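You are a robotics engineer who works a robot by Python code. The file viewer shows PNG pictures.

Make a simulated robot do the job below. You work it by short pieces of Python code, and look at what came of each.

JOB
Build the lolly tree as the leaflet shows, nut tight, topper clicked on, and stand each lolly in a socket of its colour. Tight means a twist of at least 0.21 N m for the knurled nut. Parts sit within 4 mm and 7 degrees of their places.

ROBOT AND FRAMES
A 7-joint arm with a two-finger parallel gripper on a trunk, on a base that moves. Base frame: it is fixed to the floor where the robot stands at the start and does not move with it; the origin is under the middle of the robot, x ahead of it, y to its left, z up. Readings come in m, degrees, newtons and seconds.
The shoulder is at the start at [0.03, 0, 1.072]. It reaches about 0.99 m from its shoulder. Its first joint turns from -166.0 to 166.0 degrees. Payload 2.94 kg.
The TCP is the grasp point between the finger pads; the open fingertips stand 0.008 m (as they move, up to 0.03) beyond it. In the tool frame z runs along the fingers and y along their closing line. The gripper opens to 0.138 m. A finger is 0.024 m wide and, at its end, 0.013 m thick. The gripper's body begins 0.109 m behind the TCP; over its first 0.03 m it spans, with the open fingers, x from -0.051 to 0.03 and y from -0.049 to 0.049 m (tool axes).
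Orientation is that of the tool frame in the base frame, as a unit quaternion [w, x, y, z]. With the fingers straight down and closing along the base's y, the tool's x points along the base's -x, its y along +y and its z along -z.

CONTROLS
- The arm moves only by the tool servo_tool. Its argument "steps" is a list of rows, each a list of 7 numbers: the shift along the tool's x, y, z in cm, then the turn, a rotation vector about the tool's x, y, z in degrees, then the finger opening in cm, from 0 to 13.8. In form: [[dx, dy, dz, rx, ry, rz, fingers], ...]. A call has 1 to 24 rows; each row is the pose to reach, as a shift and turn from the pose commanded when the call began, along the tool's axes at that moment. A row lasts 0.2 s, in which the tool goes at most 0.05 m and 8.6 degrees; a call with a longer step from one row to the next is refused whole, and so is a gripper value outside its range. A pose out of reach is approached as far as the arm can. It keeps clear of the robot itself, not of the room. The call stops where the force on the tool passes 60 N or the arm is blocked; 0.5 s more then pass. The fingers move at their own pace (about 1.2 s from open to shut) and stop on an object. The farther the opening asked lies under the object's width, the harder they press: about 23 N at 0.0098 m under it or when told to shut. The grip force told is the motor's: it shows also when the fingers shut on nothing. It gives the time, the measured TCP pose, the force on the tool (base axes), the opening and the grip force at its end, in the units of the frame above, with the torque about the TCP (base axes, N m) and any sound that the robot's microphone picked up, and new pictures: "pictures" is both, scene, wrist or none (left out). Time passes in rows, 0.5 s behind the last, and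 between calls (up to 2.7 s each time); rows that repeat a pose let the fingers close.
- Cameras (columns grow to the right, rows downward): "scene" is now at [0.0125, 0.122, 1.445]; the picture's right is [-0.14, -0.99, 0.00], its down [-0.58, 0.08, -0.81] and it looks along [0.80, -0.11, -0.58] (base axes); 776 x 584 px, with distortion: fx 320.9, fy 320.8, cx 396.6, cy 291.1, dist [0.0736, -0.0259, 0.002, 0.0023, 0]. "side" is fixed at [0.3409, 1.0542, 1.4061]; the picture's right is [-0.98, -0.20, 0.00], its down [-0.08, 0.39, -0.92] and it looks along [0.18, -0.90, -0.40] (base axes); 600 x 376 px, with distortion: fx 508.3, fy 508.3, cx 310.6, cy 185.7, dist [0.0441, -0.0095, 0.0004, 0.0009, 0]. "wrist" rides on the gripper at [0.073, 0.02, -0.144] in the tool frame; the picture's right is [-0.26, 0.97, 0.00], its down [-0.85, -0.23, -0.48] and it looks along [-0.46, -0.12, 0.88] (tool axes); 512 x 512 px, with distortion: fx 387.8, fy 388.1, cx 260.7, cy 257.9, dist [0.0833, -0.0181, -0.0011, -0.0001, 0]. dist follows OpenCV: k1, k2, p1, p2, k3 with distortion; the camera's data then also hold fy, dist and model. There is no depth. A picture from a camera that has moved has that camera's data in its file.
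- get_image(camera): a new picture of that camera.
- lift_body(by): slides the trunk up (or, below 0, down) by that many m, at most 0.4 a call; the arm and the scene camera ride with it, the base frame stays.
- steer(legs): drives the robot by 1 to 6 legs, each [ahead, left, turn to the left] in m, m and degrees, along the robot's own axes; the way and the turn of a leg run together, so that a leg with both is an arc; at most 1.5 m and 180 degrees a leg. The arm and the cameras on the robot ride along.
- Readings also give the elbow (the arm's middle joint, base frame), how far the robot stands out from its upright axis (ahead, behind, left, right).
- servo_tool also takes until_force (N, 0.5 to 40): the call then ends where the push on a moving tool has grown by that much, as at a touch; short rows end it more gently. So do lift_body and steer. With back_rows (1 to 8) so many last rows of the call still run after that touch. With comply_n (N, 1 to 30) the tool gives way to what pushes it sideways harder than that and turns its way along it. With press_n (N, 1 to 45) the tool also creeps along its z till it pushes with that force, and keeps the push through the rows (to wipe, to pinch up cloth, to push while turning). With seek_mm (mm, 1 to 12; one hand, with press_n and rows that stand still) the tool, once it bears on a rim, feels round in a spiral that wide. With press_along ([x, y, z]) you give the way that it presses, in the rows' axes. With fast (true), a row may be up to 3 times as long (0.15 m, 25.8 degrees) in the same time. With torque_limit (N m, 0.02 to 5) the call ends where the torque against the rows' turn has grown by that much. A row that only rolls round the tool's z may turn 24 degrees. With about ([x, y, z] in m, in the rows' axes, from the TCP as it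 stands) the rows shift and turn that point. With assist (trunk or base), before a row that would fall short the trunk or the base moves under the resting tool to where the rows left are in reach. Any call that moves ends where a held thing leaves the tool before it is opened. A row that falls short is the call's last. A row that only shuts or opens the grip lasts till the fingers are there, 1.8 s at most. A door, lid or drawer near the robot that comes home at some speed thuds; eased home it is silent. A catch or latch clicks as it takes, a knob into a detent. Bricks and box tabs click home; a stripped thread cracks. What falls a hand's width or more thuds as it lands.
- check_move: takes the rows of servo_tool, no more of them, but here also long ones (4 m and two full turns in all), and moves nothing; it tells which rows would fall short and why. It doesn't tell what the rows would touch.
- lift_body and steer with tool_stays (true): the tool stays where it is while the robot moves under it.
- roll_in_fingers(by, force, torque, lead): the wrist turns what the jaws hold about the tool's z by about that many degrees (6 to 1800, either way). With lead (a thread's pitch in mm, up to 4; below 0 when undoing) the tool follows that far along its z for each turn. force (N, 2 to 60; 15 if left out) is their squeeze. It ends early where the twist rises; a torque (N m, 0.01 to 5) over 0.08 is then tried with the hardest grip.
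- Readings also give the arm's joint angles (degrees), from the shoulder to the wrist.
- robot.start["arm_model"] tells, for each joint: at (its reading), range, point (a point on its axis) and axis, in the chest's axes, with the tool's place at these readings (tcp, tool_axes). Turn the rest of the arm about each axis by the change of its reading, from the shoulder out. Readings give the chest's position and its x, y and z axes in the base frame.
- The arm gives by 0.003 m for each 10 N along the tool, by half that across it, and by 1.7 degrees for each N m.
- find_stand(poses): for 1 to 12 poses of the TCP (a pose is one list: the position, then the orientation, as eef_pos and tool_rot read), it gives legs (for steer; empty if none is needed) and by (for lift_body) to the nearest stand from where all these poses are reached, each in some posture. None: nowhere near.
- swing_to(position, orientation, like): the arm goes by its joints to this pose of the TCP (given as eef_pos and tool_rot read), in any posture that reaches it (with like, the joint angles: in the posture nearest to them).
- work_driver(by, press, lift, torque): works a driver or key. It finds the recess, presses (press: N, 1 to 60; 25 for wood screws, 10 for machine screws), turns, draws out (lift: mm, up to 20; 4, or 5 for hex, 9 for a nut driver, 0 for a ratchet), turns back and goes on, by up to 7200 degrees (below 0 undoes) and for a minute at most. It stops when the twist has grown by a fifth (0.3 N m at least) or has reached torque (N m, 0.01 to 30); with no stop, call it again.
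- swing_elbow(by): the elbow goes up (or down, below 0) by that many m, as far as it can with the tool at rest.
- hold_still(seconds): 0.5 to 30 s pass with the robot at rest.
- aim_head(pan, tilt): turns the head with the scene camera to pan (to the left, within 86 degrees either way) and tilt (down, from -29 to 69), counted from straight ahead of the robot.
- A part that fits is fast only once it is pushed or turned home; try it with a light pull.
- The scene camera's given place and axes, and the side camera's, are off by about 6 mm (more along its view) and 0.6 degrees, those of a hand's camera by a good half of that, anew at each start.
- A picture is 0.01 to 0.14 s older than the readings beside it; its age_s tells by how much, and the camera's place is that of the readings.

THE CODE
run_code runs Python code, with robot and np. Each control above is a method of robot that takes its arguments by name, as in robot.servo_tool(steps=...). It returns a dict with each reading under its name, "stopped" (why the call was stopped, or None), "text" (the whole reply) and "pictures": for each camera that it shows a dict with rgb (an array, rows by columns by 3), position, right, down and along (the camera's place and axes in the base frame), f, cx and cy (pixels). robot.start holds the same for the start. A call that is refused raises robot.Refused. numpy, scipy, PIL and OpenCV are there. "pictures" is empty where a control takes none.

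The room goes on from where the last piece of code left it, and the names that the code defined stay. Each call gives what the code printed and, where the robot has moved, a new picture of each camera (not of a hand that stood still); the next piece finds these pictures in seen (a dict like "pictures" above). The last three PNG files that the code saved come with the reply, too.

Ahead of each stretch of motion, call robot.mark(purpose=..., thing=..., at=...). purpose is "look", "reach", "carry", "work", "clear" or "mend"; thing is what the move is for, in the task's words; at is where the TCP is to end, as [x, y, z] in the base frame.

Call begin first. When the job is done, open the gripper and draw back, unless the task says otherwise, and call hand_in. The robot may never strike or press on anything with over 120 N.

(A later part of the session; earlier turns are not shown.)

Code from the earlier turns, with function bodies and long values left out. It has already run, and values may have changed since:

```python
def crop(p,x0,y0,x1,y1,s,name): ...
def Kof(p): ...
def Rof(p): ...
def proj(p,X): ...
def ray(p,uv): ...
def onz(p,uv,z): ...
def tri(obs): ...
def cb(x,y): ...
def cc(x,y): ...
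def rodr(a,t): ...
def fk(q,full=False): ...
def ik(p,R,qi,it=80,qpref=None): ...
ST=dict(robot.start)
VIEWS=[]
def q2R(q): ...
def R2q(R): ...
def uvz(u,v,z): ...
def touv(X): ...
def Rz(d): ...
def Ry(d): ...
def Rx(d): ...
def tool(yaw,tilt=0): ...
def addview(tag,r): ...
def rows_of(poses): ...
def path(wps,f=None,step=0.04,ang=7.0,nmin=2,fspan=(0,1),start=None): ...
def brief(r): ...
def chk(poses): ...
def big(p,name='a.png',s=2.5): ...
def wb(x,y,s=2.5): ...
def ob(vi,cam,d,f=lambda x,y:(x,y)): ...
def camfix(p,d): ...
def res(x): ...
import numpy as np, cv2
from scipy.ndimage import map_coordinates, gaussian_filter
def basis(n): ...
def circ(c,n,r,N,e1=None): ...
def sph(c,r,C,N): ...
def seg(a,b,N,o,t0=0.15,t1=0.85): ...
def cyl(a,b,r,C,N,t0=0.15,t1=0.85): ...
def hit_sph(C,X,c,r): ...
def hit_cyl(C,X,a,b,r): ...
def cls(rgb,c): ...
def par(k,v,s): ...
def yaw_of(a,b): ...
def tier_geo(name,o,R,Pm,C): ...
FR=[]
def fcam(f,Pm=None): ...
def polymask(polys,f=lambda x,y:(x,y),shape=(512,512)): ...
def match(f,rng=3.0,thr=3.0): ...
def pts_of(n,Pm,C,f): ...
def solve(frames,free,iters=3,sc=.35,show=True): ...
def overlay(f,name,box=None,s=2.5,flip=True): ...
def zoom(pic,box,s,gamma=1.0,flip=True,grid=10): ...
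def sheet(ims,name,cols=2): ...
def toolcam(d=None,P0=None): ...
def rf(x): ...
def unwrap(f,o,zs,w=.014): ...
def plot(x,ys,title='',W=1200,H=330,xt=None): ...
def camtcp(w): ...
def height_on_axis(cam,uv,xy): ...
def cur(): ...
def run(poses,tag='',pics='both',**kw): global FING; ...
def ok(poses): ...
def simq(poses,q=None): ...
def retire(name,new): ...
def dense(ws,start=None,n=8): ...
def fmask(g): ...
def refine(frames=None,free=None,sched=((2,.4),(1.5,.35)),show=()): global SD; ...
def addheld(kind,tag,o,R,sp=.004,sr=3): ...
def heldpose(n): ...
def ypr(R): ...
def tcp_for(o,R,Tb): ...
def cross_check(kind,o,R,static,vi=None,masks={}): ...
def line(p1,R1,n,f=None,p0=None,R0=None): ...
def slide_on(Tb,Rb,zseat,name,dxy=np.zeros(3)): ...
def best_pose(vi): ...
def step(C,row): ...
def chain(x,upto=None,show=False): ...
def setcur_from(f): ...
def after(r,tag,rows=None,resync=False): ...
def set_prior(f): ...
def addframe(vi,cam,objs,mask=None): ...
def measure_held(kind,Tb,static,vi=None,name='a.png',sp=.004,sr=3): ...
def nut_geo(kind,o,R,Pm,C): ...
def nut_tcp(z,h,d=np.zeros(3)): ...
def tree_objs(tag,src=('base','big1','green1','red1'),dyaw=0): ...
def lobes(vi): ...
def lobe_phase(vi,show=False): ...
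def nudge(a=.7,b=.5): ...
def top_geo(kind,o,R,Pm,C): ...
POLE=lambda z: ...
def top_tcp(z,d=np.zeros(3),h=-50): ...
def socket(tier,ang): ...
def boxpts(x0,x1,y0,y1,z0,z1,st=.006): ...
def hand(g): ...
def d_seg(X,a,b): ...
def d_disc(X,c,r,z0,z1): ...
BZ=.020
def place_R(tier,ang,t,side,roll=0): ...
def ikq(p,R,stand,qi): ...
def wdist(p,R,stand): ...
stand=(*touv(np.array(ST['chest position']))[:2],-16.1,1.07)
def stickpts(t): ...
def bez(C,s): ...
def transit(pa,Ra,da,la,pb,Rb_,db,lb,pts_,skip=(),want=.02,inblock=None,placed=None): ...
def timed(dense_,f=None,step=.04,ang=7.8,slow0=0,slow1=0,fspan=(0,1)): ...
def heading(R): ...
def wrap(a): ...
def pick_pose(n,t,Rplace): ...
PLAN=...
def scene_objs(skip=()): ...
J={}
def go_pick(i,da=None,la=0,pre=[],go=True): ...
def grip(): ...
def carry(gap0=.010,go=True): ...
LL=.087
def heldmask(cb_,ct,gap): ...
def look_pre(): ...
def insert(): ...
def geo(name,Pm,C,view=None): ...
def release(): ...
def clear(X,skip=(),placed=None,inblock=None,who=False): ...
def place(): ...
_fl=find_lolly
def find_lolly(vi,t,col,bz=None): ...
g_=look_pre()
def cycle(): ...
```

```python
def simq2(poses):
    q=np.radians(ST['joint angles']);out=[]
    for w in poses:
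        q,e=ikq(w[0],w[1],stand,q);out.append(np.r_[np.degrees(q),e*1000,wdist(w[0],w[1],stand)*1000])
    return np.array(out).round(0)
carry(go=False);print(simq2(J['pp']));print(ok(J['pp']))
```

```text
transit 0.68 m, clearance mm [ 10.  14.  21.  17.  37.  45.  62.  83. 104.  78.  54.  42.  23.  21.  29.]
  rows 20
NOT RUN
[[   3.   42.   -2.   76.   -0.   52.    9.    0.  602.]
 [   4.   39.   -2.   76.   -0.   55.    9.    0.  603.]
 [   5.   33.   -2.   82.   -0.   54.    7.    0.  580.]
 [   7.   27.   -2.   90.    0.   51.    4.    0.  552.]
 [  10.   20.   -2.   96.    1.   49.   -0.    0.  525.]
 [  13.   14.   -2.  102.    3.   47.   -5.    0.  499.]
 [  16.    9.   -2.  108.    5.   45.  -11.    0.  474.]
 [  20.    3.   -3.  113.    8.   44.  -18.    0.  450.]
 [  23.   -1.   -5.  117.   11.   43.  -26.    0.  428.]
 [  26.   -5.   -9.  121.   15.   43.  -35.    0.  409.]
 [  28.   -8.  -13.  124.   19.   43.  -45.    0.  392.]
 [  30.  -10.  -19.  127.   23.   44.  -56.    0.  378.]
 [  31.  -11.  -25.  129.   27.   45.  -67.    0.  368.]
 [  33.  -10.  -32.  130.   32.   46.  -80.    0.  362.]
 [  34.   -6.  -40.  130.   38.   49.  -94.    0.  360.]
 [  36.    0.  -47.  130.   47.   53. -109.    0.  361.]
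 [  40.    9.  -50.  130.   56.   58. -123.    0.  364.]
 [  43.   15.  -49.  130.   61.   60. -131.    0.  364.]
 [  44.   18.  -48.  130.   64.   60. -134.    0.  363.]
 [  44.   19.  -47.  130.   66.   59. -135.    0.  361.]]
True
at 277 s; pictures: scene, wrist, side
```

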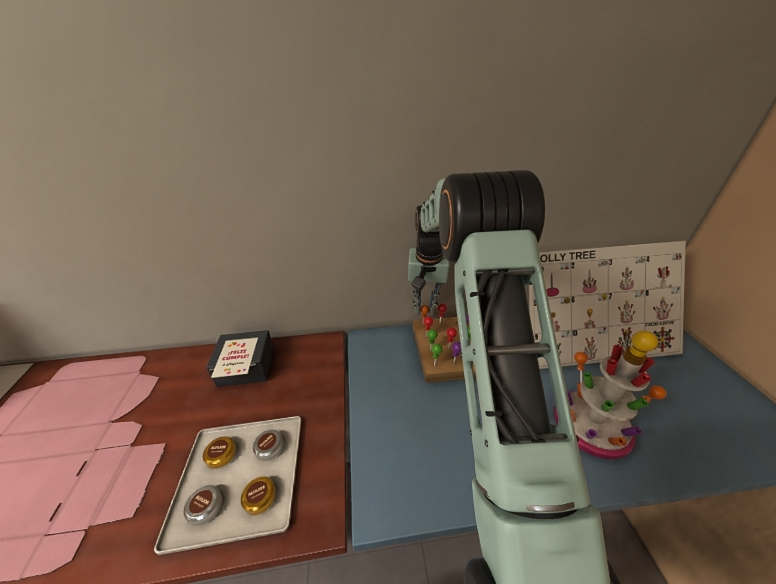

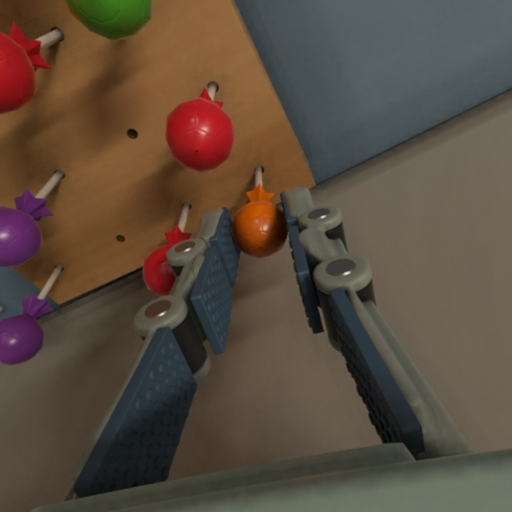

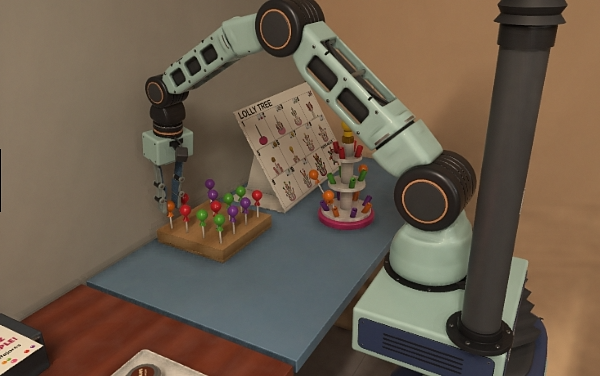

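```python
_transit=transit
def transit(*a,**k):
    k['want']=.028;return _transit(*a,**k)
cycle()
```

```text
transit 0.72 m, clearance mm [ 10.  24.  20.  45.  61.  70.  80. 101. 122. 109.  76.  48.  39.  39.  28.]
  rows 21
t 282.2 pos [ 0.373  -0.1159  0.9344] uvz [ 0.3905 -0.0079  0.9344] F [0.4, 0.2, 0.2] T [-0.02, 0.02, -0.03] gap 0.0265 gf 22.9 q [-27.6, -49.3, -96.4, 130.0, -23.7, 31.9, -56.0] stopped None
  | joints allow a turn about the tool's z of: [290.0, -150.0]
  view 65 cmd [ 0.3732 -0.1141  0.9363] cam-cmd mm [-0.2 -2.3 -0.3] deg [-0.19 -0.01  0.01] meas-cmd [-0.2 -1.8 -1.9]
n 397 median|r| 0.249 >1px 0.078
  act-cmd [ 0.1 -2.8 -0.6] ball [ 0.9 -0.  20. ] tip [ 16.2   2.6 105.6] score 43; tip 8.9 mm before mouth, 0.3 mm off axis, 1.7 deg
t 284.7 pos [ 0.3898 -0.1168  0.903 ] uvz [ 0.4069 -0.0041  0.903 ] F [-0.3, -0.2, 0.6] T [-0.01, 0.0, -0.01] gap 0.0265 gf 23.2 q [-33.4, -48.1, -102.6, 132.7, -26.5, 23.3, -53.8] stopped stopped in row 10: the force on the tool changed by as much as was asked; the commanded pose now lies on the row's line, as far along as the tool got
  | joints allow a turn about the tool's z of: [300.0, -150.0] | stopped in row 10: the force on the tool changed by as much as was asked; the commanded pose now lies on the row's line, as far along as the tool got
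  view 66 cmd [ 0.3908 -0.1167  0.9041] cam-cmd mm [ 1.1  0.2 -1. ] deg [0.03 0.14 0.05] meas-cmd [-1.  -0.1 -1.1]
  depth 27.8 mm
t 285.3 pos [ 0.3904 -0.1167  0.9031] uvz [ 0.4075 -0.0039  0.9031] F [0.5, -0.3, -0.4] T [0.01, 0.0, -0.01] gap 0.0366 gf 0.0 q [-33.3, -48.0, -102.6, 132.9, -26.5, 23.1, -53.8] stopped None
  | mean force: [-0.53, -0.07, 0.22] | joints allow a turn about the tool's z of: [300.0, -150.0]
  view 67 cmd [ 0.3908 -0.1167  0.9041] cam-cmd mm [ 0.6 -0.8  0.2] deg [ 0.03  0.16 -0.1 ] meas-cmd [-0.4 -0.  -1. ]
n 333 median|r| 0.233 >1px 0.063
  after release: head 59.6 mm from mouth, lean 5.4 deg; act-cmd [ 0.1 -1.   0.5]
('L01', 'big', 135, -7, -1)
  pick heading -65 (from -20 to -64) clearance 10.2 mm
  transit 0.46 m, clearance mm [ 18.  16.  30.  38.  41.  50.  59.  74.  83.  95. 109.  98.  76.  56.  39.]
  rows 14
t 288.5 pos [0.7359 0.0396 0.9345] uvz [0.6961 0.2421 0.9345] F [-0.1, -0.1, 0.4] T [-0.03, 0.0, 0.03] gap 0.0366 gf 0.0 q [-14.7, 38.2, -43.0, 90.1, 29.9, 69.7, 13.0] stopped None
  | joints allow a turn about the tool's z of: [180.0, -250.0]
  view 68 cmd [0.736  0.0386 0.9367] cam-cmd mm [ 0.6  0.4 -0.3] deg [-0.18 -0.05 -0.02] meas-cmd [-0.1  1.  -2.2]
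n 189 median|r| 0.334 >1px 0.074
n 188 median|r| 0.308 >1px 0.064
n 188 median|r| 0.296 >1px 0.064
  act-cmd [0.1 0.9 0.4] [-0.13  0.02 -0.05] ball moved [-0.2  0.   0. ] edge pts 15
t 290.3 pos [0.7328 0.0439 0.8933] uvz [0.6919 0.2454 0.8933] F [0.2, 0.5, 0.8] T [0.02, 0.0, 0.0] gap 0.0276 gf 23.1 q [-14.0, 40.7, -40.9, 93.4, 31.9, 64.4, 11.5] stopped None
  | mean force: [-0.16, -0.08, -0.29] | joints allow a turn about the tool's z of: [180.0, -250.0]
  view 69 cmd [0.7337 0.0428 0.8948] cam-cmd mm [ 0.3  0.7 -0.5] deg [-0.12  0.02 -0.17] meas-cmd [-0.9  1.1 -1.5]
gripped True
at 290 s; pictures: scene, wrist, side, a.png
```

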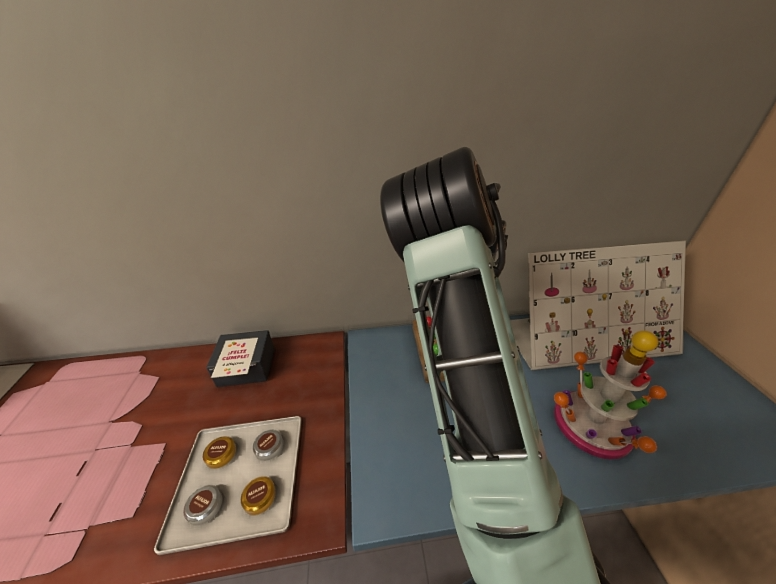

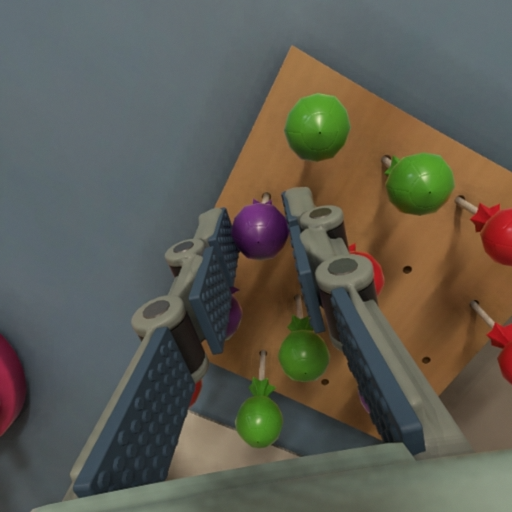

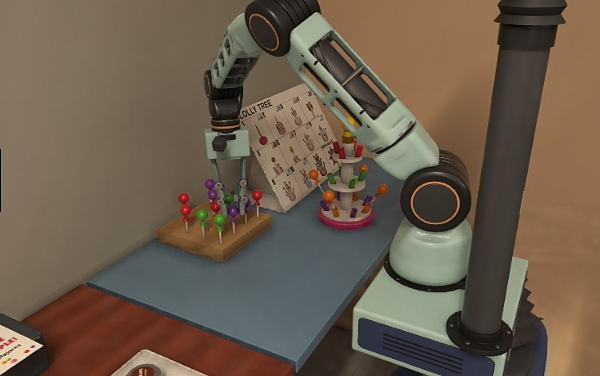

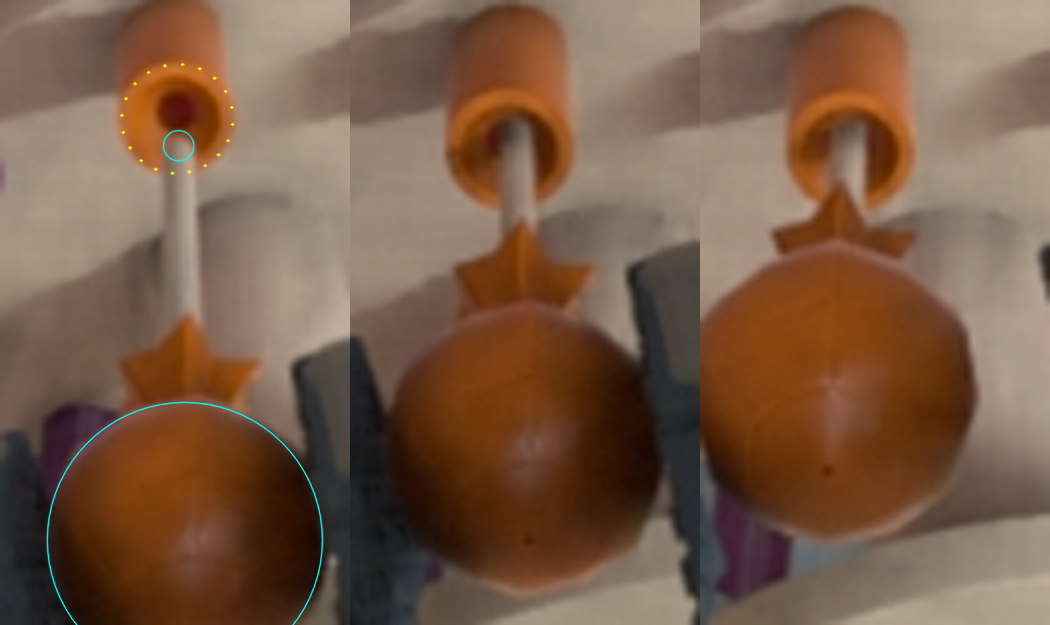

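```python
carry(go=False);print(simq2(J['pp']));m,ax=socket('big',135);e=J['pp'][-1];print(ok(J['pp']+[(e[0]-.045*ax,e[1],e[2])]));print(simq2(J['pp']+[(e[0]-h*ax,e[1],e[2]) for h in(.02,.04)])[-2:])
```

```text
transit 0.40 m, clearance mm [13. 20. 28. 44. 62. 76. 82. 87. 71. 53. 37. 28. 30. 42. 37.]
  rows 13
NOT RUN
[[-14.  39. -42.  92.  31.  67.  12.   0. 541.]
 [-15.  36. -43.  93.  29.  69.  13.   0. 539.]
 [-20.  29. -46. 102.  25.  63.  13.   0. 500.]
 [-25.  22. -50. 111.  20.  58.  14.   0. 460.]
 [-30.  14. -55. 118.  13.  52.  17.   0. 424.]
 [-36.   4. -60. 125.   2.  48.  24.   0. 390.]
 [-38.  -8. -61. 130. -15.  46.  35.   0. 360.]
 [-33. -18. -57. 135. -28.  46.  42.   0. 334.]
 [-26. -23. -55. 139. -35.  45.  42.   0. 313.]
 [-22. -26. -57. 142. -41.  40.  41.   0. 299.]
 [-22. -24. -62. 143. -44.  34.  40.   0. 290.]
 [-25. -21. -67. 143. -44.  30.  39.   0. 290.]
 [-28. -19. -72. 143. -43.  27.  38.   0. 290.]]
True
[[ -39.  -14.  -85.  143.  -41.   22.   36.    0.  292.]
 [ -57.  -13. -104.  142.  -42.   18.   37.    0.  295.]]
at 290 s; pictures: scene, wrist, side
```

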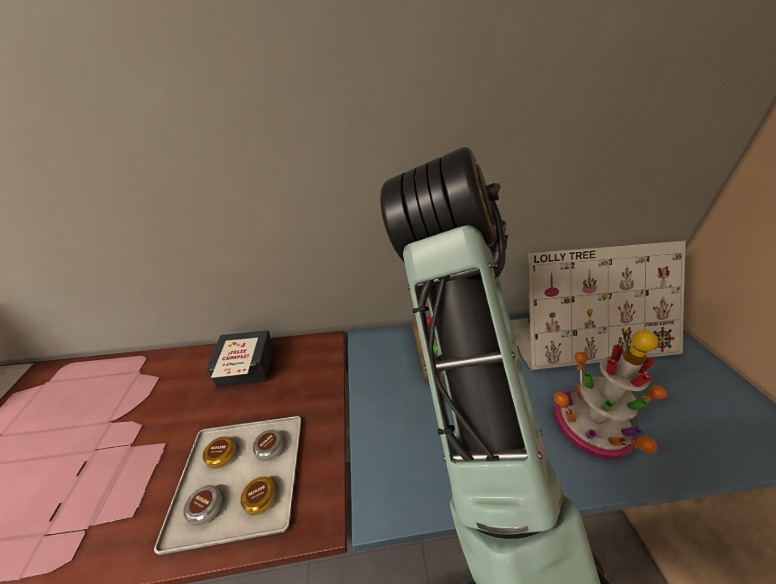

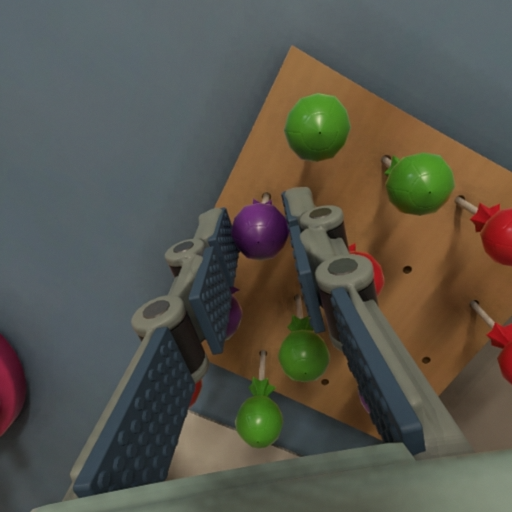

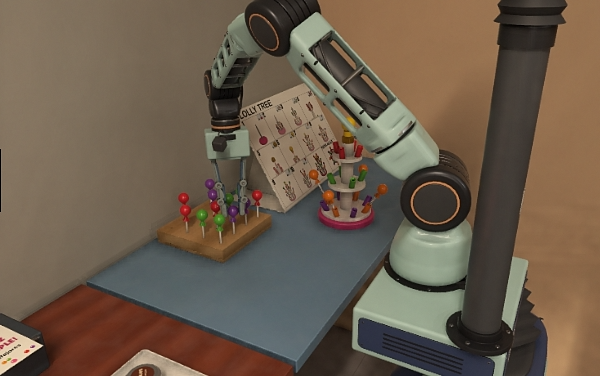

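```python
if carry(): print(look_pre());sheet(J['ims'],'a.png')
```

```text
transit 0.40 m, clearance mm [13. 20. 28. 44. 62. 76. 82. 87. 71. 53. 37. 28. 30. 42. 37.]
  rows 13
t 293.3 pos [ 0.4379 -0.047   0.9357] uvz [0.4338 0.0763 0.9357] F [-0.1, -0.2, -0.1] T [0.03, 0.0, -0.03] gap 0.0276 gf 22.9 q [-26.7, -16.0, -71.6, 143.4, -38.7, 24.6, 33.5] stopped None
  | joints allow a turn about the tool's z of: [170.0, -240.0]
  view 70 cmd [ 0.4385 -0.0472  0.9392] cam-cmd mm [-0.7  0.5 -2.5] deg [-0.07 -0.3   0.34] meas-cmd [-0.6  0.2 -3.5]
n 217 median|r| 0.171 >1px 0.078
  act-cmd [ 0.3 -0.8 -1.7] ball [-0.3  0.1 20. ] tip [ -8.7   2.  106.6] score 33; tip 8.1 mm before mouth, 2.9 mm off axis, 2.0 deg
True
at 293 s; pictures: scene, wrist, side, a.png
```

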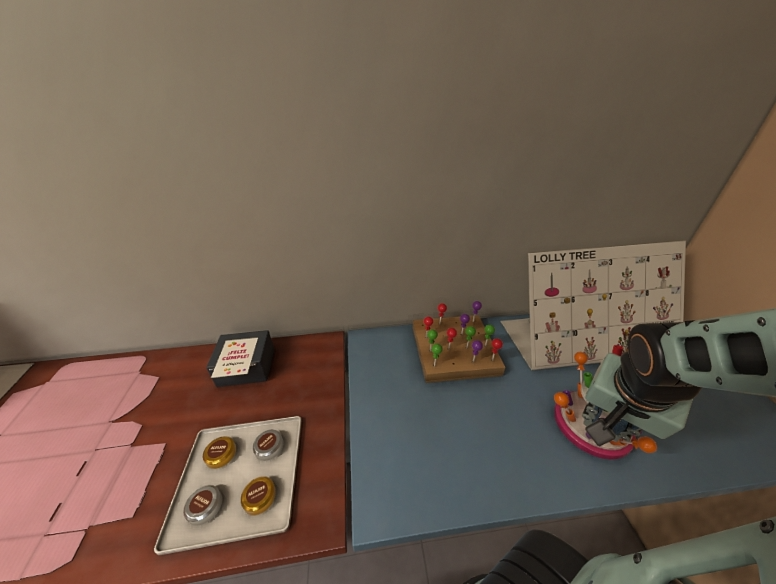

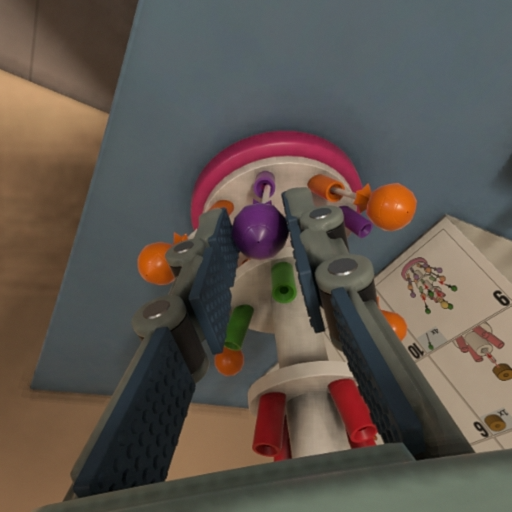

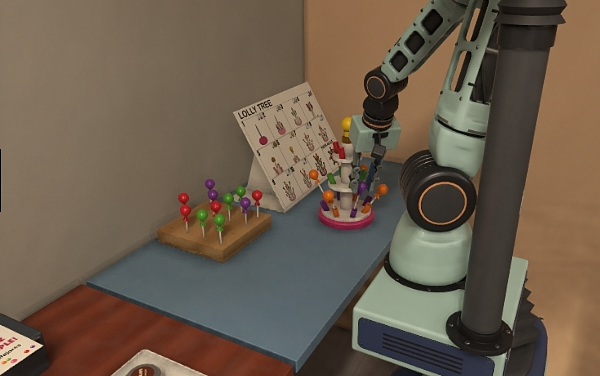

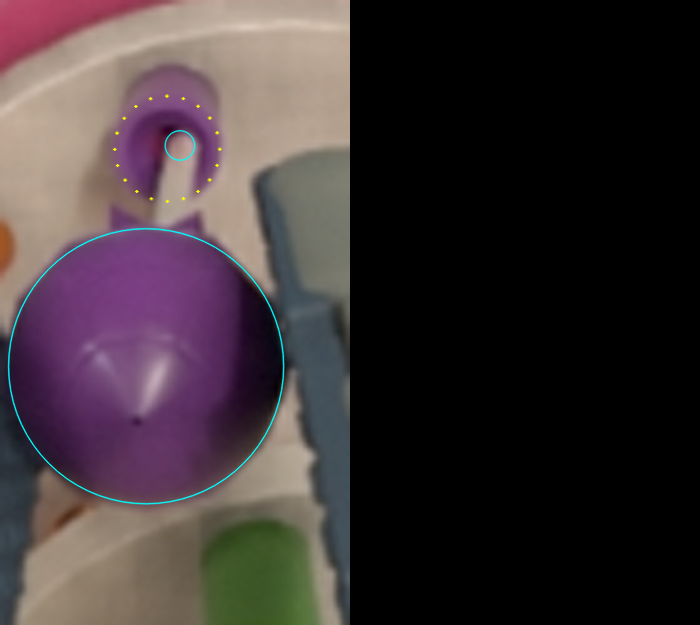

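```python
def finish():
    good=insert();sheet(J['ims'],'a.png')
    if not good: print('STOPPED before release');return False
    da=release();i=J['i']+1
    if i>=len(PLAN): return True
    if not go_pick(i,da,.025): print('STOPPED before grip');return False
    g=grip();print('gripped',g);return g
finish()
```

```text
t 295.9 pos [ 0.4463 -0.062   0.9053] uvz [0.446  0.0642 0.9053] F [0.1, -0.3, 1.3] T [0.01, -0.04, 0.01] gap 0.0273 gf 23.0 q [-60.8, -8.3, -107.5, 143.6, -39.5, 14.3, 36.5] stopped stopped in row 10: the force on the tool changed by as much as was asked; the commanded pose now lies on the row's line, as far along as the tool got
  | joints allow a turn about the tool's z of: [160.0, -240.0] | stopped in row 10: the force on the tool changed by as much as was asked; the commanded pose now lies on the row's line, as far along as the tool got
  view 71 cmd [ 0.4461 -0.0617  0.9068] cam-cmd mm [ 1.8 -0.  -0.1] deg [-0.16 -0.16  0.08] meas-cmd [ 0.2 -0.3 -1.5]
  depth 28.3 mm
t 296.4 pos [ 0.4461 -0.062   0.9053] uvz [0.4458 0.0641 0.9053] F [0.3, 0.3, -0.3] T [-0.02, 0.01, -0.01] gap 0.0364 gf 0.1 q [-60.8, -8.4, -107.5, 143.6, -39.6, 14.3, 36.6] stopped None
  | mean force: [0.05, 0.04, 0.05] | joints allow a turn about the tool's z of: [160.0, -240.0]
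  view 72 cmd [ 0.4461 -0.0617  0.9068] cam-cmd mm [ 1.6 -0.  -0.2] deg [-0.15 -0.16  0.09] meas-cmd [-0.  -0.3 -1.5]
n 230 median|r| 0.193 >1px 0.104
  after release: head 62.4 mm from mouth, lean 5.9 deg; act-cmd [ 0.6 -1.2 -0.6]
('L33', 'big', 315, 14, 1)
  pick heading -40 (from -65 to -64) clearance 12.4 mm
  transit 0.44 m, clearance mm [15. 11. 23. 34. 32. 45. 65. 71. 63. 61. 64. 60. 56. 49. 45.]
  rows 13
t 299.9 pos [ 0.8329 -0.0862  0.9328] uvz [0.8241 0.1482 0.9328] F [-0.8, -0.3, -0.5] T [-0.04, 0.02, 0.03] gap 0.0364 gf 0.2 q [-4.6, 46.1, -37.7, 75.3, 31.6, 54.4, -12.9] stopped None
  | joints allow a turn about the tool's z of: [200.0, -210.0]
  view 73 cmd [ 0.8341 -0.0859  0.935 ] cam-cmd mm [-0.9  0.5 -1.7] deg [0.04 0.14 0.14] meas-cmd [-1.2 -0.3 -2.2]
n 66 median|r| 0.466 >1px 0.182
n 64 median|r| 0.43 >1px 0.172
n 65 median|r| 0.382 >1px 0.185
  act-cmd [-0.1 -0.  -0.5] [0.03 0.04 0.05] ball moved [-0.1 -0.   0.1] edge pts 21
t 301.6 pos [ 0.8411 -0.0928  0.8926] uvz [0.8338 0.1441 0.8926] F [-0.7, 0.3, 0.3] T [0.02, 0.0, 0.01] gap 0.0247 gf 22.9 q [-2.8, 50.0, -35.5, 74.6, 33.1, 50.9, -13.7] stopped None
  | mean force: [0.04, -0.12, -0.01] | joints allow a turn about the tool's z of: [200.0, -210.0]
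  view 74 cmd [ 0.8418 -0.0924  0.8946] cam-cmd mm [ 0.4 -0.8 -1.5] deg [0.02 0.07 0.18] meas-cmd [-0.7 -0.4 -2. ]
gripped True
at 302 s; pictures: scene, wrist, side, a.png
```

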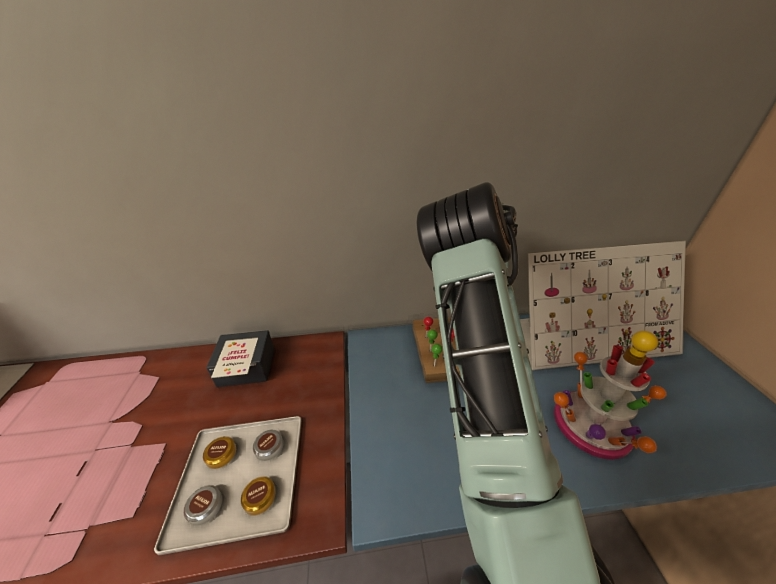

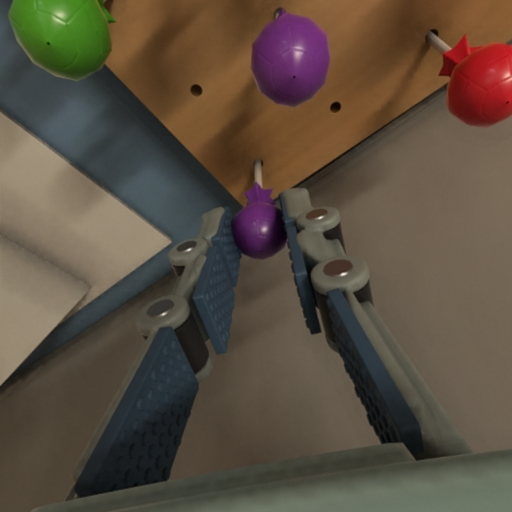

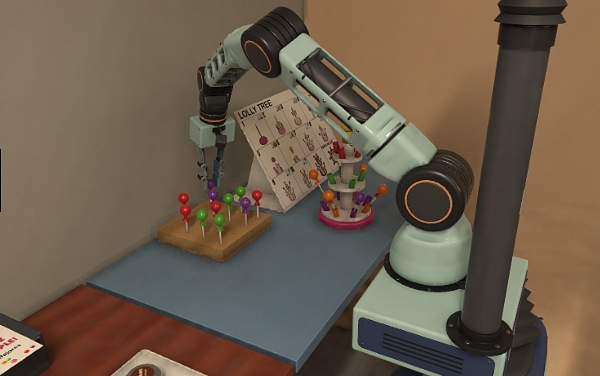

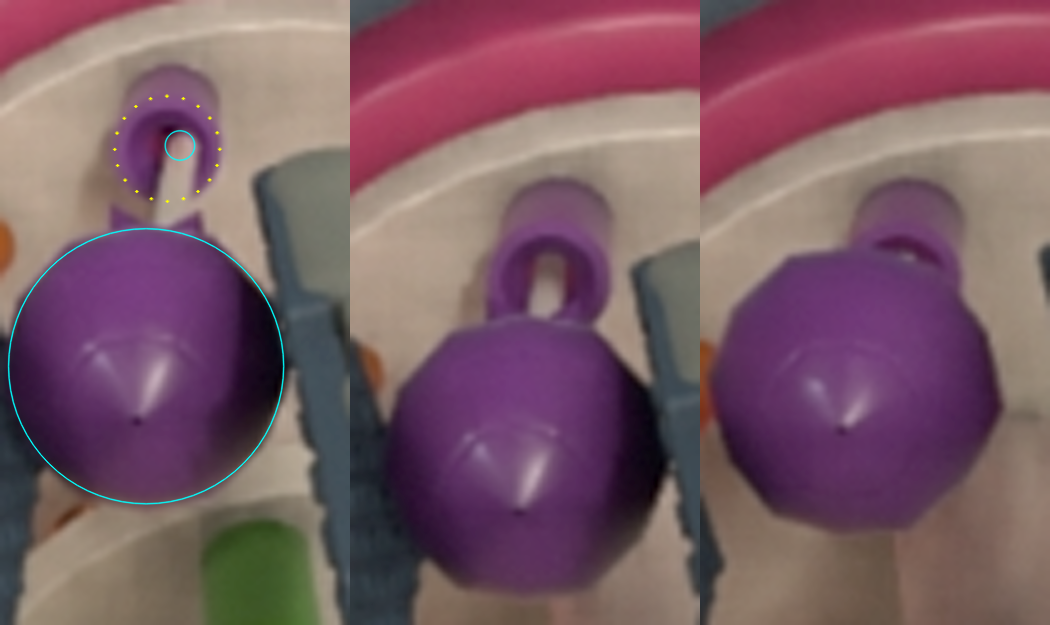

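```python
if carry(): print(look_pre());sheet(J['ims'],'a.png')
else: print(simq2(J['pp']))
```

```text
transit 0.54 m, clearance mm [13. 20. 25. 35. 34. 41. 45. 60. 83. 86. 63. 44. 33. 28. 27.]
  rows 16
t 305.3 pos [ 0.5423 -0.2592  0.9381] uvz [ 0.5929 -0.0986  0.9381] F [0.3, 0.4, -0.2] T [0.01, 0.0, 0.02] gap 0.024 gf 22.5 q [33.4, 59.5, -40.5, 48.6, 30.8, 94.2, -15.1] stopped None
  | joints allow a turn about the tool's z of: [200.0, -170.0]
  view 75 cmd [ 0.5427 -0.2595  0.94  ] cam-cmd mm [-0.7 -0.7  0.4] deg [-0.47 -0.14  0.1 ] meas-cmd [-0.4  0.3 -1.9]
n 144 median|r| 0.25 >1px 0.118
  act-cmd [-0.6 -0.9  0.2] ball [-0. -0. 20.] tip [ 21.1   2.7 104.4] score 45; tip 10.5 mm before mouth, 2.1 mm off axis, 1.8 deg
True
at 305 s; pictures: scene, wrist, side, a.png
```

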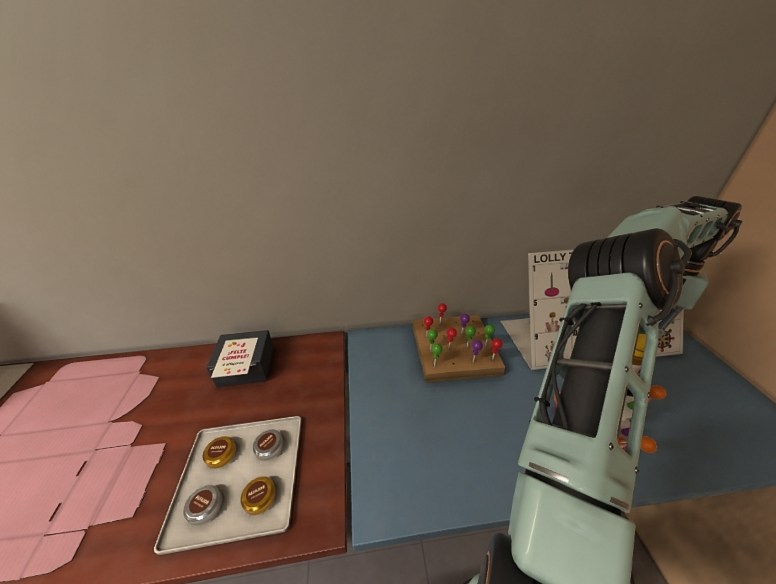

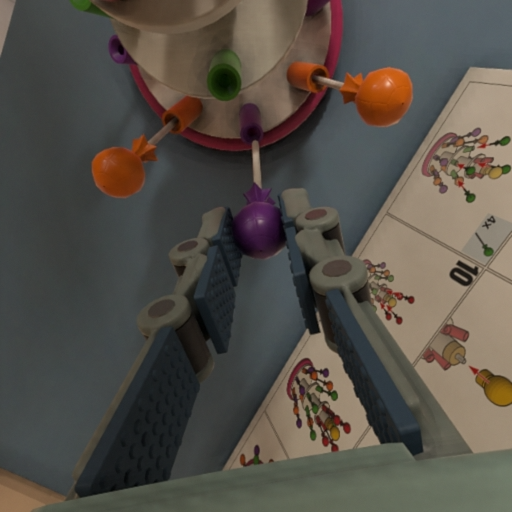

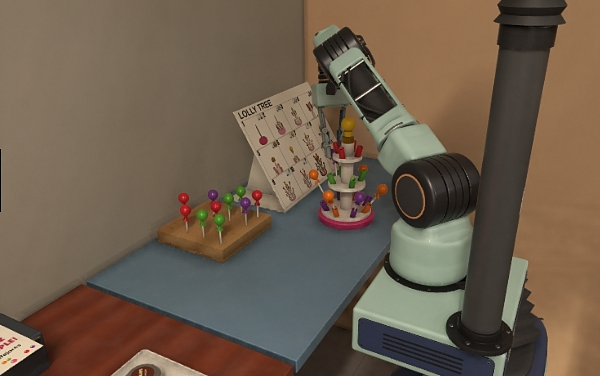

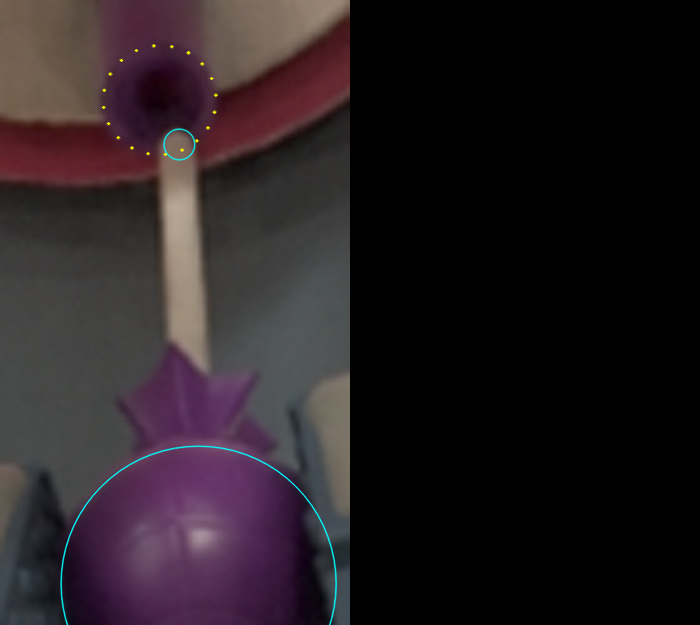

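```python
finish()
```

```text
t 307.8 pos [ 0.5363 -0.2408  0.9049] uvz [ 0.582  -0.0826  0.9049] F [0.3, -1.5, 1.3] T [-0.02, -0.01, 0.01] gap 0.024 gf 22.5 q [29.3, 59.2, -42.5, 57.4, 30.8, 88.4, -17.4] stopped stopped in row 10: the force on the tool changed by as much as was asked; the commanded pose now lies on the row's line, as far along as the tool got
  | joints allow a turn about the tool's z of: [200.0, -170.0] | stopped in row 10: the force on the tool changed by as much as was asked; the commanded pose now lies on the row's line, as far along as the tool got
  view 76 cmd [ 0.536  -0.2425  0.9066] cam-cmd mm [-0.3 -0.8  0. ] deg [-0.16  0.09  0.03] meas-cmd [ 0.3  1.7 -1.7]
  depth 27.6 mm
t 308.3 pos [ 0.5363 -0.2407  0.9049] uvz [ 0.582  -0.0825  0.9049] F [0.5, 0.6, -0.1] T [0.0, 0.03, 0.03] gap 0.0368 gf 0.1 q [29.3, 59.3, -42.5, 57.4, 30.8, 88.4, -17.4] stopped None
  | mean force: [0.12, -0.17, -0.03] | joints allow a turn about the tool's z of: [200.0, -170.0]
  view 77 cmd [ 0.536  -0.2425  0.9066] cam-cmd mm [-0.2 -0.7 -0. ] deg [-0.14  0.1   0.02] meas-cmd [ 0.3  1.8 -1.7]
n 150 median|r| 0.258 >1px 0.133
  after release: head 61.7 mm from mouth, lean 3.4 deg; act-cmd [-0.4 -1.4  0.1]
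('L22', 'big', 45, 5, 1)
  pick heading -10 (from -63 to 26) clearance 23.0 mm
  transit 0.39 m, clearance mm [16. 18. 24. 35. 38. 42. 54. 62. 62. 49. 46. 52. 56. 49. 40.]
  rows 12
t 311.1 pos [ 0.807  -0.0292  0.9369] uvz [0.7834 0.1957 0.9369] F [-0.2, 0.0, 0.4] T [0.01, 0.01, -0.03] gap 0.0368 gf 0.0 q [-3.4, 42.1, -31.8, 77.8, 26.1, 62.4, -38.5] stopped None
  | joints allow a turn about the tool's z of: [230.0, -180.0]
  view 78 cmd [ 0.8075 -0.0315  0.9369] cam-cmd mm [-0.6  1.9  0.7] deg [-0.03 -0.14  0.08] meas-cmd [-0.5  2.3 -0. ]
n 112 median|r| 0.561 >1px 0.214
n 110 median|r| 0.521 >1px 0.155
n 112 median|r| 0.481 >1px 0.134
  act-cmd [-1.2  1.1  0.5] [ 0.   -0.05 -0.05] ball moved [-0.1  0.  -0.1] edge pts 13
t 312.9 pos [ 0.8121 -0.0314  0.8932] uvz [0.789  0.195  0.8932] F [0.5, 0.3, -0.6] T [-0.04, -0.01, -0.01] gap 0.0269 gf 23.1 q [-2.2, 45.8, -29.9, 78.5, 27.5, 58.0, -39.3] stopped None
  | mean force: [0.03, -0.11, 0.03] | joints allow a turn about the tool's z of: [230.0, -180.0]
  view 79 cmd [ 0.8116 -0.0327  0.8947] cam-cmd mm [ 0.6 -0.6 -1.4] deg [-0.02 -0.15  0.04] meas-cmd [ 0.5  1.3 -1.5]
gripped True
at 313 s; pictures: scene, wrist, side, a.png
```

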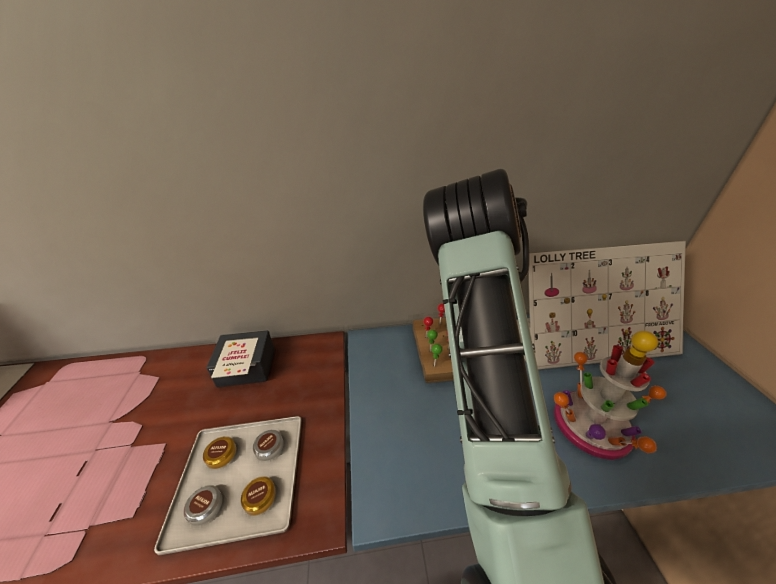

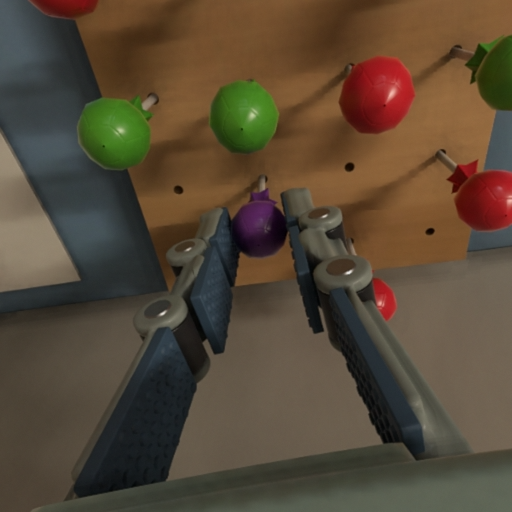

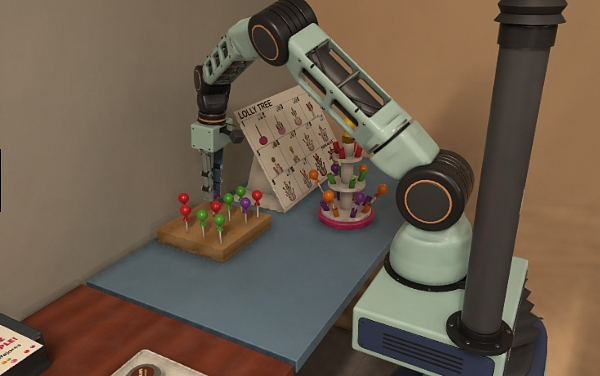

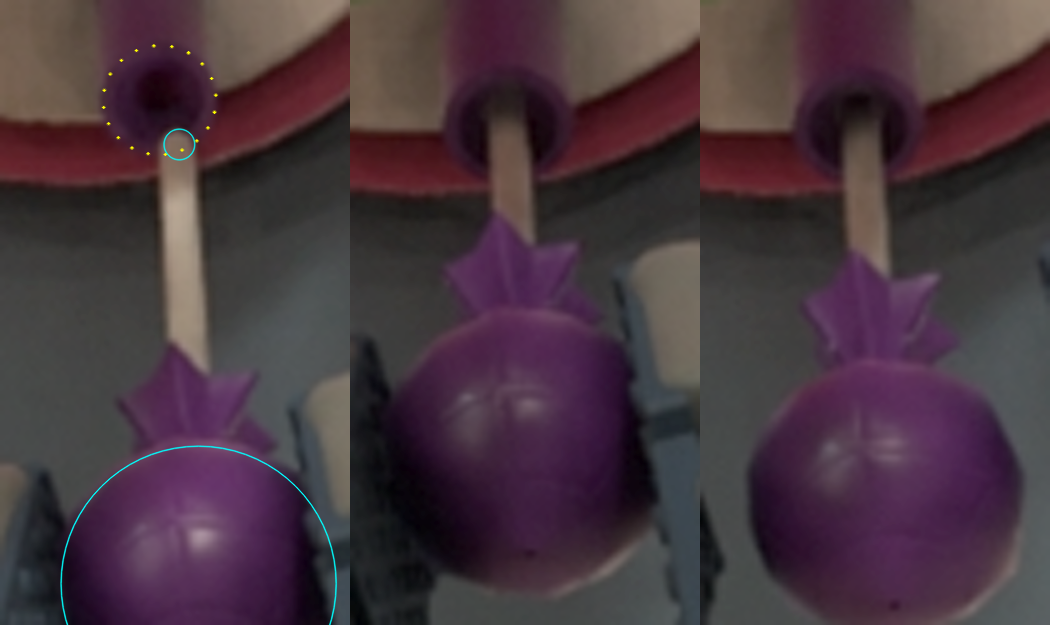

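```python
r_=cycle()
print(r_)
```

```text
transit 0.36 m, clearance mm [13. 33. 32. 28. 30. 29. 34. 38. 39. 48. 62. 78. 71. 57. 41.]
  rows 12
t 315.7 pos [ 0.5995 -0.1003  0.9363] uvz [0.6038 0.0699 0.9363] F [-0.5, 0.4, -0.3] T [-0.04, 0.02, 0.0] gap 0.0269 gf 23.0 q [-1.7, 36.6, -36.2, 92.9, -1.6, 63.6, -71.5] stopped None
  | joints allow a turn about the tool's z of: [290.0, -120.0]
  view 80 cmd [ 0.5989 -0.1015  0.939 ] cam-cmd mm [ 1.8  0.6 -2. ] deg [ 0.19  0.14 -0.08] meas-cmd [ 0.6  1.2 -2.7]
n 211 median|r| 0.288 >1px 0.081
  act-cmd [ 0.5 -0.5 -1.1] ball [ 0.7 -0.  20. ] tip [  7.2   3.8 106.7] score 51; tip 9.2 mm before mouth, 3.4 mm off axis, 2.6 deg
t 318.2 pos [ 0.5828 -0.1068  0.9035] uvz [0.5896 0.059  0.9035] F [0.2, 1.9, 0.6] T [0.14, 0.0, -0.09] gap 0.0269 gf 22.8 q [-1.7, 37.5, -36.0, 98.4, -2.9, 55.4, -70.6] stopped stopped in row 10: the force on the tool changed by as much as was asked; the commanded pose now lies on the row's line, as far along as the tool got
  | joints allow a turn about the tool's z of: [290.0, -120.0] | stopped in row 10: the force on the tool changed by as much as was asked; the commanded pose now lies on the row's line, as far along as the tool got
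  view 81 cmd [ 0.5825 -0.1078  0.906 ] cam-cmd mm [ 2.6  0.3 -1.4] deg [0.16 0.03 0.02] meas-cmd [ 0.3  1.  -2.5]
  depth 28.2 mm
t 318.8 pos [ 0.5839 -0.1093  0.9037] uvz [0.5913 0.0569 0.9037] F [0.3, 0.8, -0.1] T [0.03, -0.01, 0.02] gap 0.037 gf 0.1 q [-1.5, 37.5, -36.0, 98.3, -2.9, 55.4, -70.7] stopped None
  | mean force: [0.22, 1.2, 0.31] | joints allow a turn about the tool's z of: [290.0, -120.0]
  view 82 cmd [ 0.5825 -0.1078  0.906 ] cam-cmd mm [ 1.2 -1.4 -1.4] deg [ 0.3   0.12 -0.08] meas-cmd [ 1.4 -1.5 -2.3]
n 183 median|r| 0.239 >1px 0.098
  after release: head 61.9 mm from mouth, lean 1.4 deg; act-cmd [ 1.1 -1.5 -1.3]
('L02', 'big', 225, 0, -1)
  pick heading 30 (from 27 to 26) clearance 9.8 mm
  transit 0.20 m, clearance mm [15. 23. 29. 35. 43. 52. 62. 54. 47. 41. 38. 34. 30. 29. 32.]
  rows 7
t 320.7 pos [0.7168 0.0004 0.9354] uvz [0.6886 0.1992 0.9354] F [-0.8, 0.3, -0.2] T [0.0, -0.02, -0.01] gap 0.037 gf 0.0 q [-0.2, 30.0, -23.9, 95.2, 13.7, 57.8, -74.4] stopped None
  | joints allow a turn about the tool's z of: [280.0, -150.0]
  view 83 cmd [ 0.7174 -0.0017  0.9373] cam-cmd mm [ 1.6  2.1 -1.4] deg [-0.01  0.05  0.1 ] meas-cmd [-0.6  2.1 -1.9]
n 131 median|r| 0.335 >1px 0.061
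n 130 median|r| 0.332 >1px 0.046
n 130 median|r| 0.325 >1px 0.038
  act-cmd [ 0.4  2.2 -0.4] [0.07 0.01 0.08] ball moved [ 0.2 -0.1  0.1] edge pts 14
t 322.4 pos [ 0.7167 -0.0022  0.8929] uvz [0.6892 0.1966 0.8929] F [-0.1, 0.0, -0.6] T [0.0, -0.02, -0.03] gap 0.0279 gf 22.7 q [0.1, 33.7, -24.0, 97.3, 16.5, 52.4, -76.8] stopped None
  | mean force: [0.02, -0.21, -0.16] | joints allow a turn about the tool's z of: [280.0, -150.0]
  view 84 cmd [ 0.7174 -0.0029  0.8956] cam-cmd mm [ 2.4  0.3 -2.3] deg [ 0.08 -0.28  0.08] meas-cmd [-0.7  0.7 -2.7]
gripped True
True
at 322 s; pictures: scene, wrist, side, a.png
```

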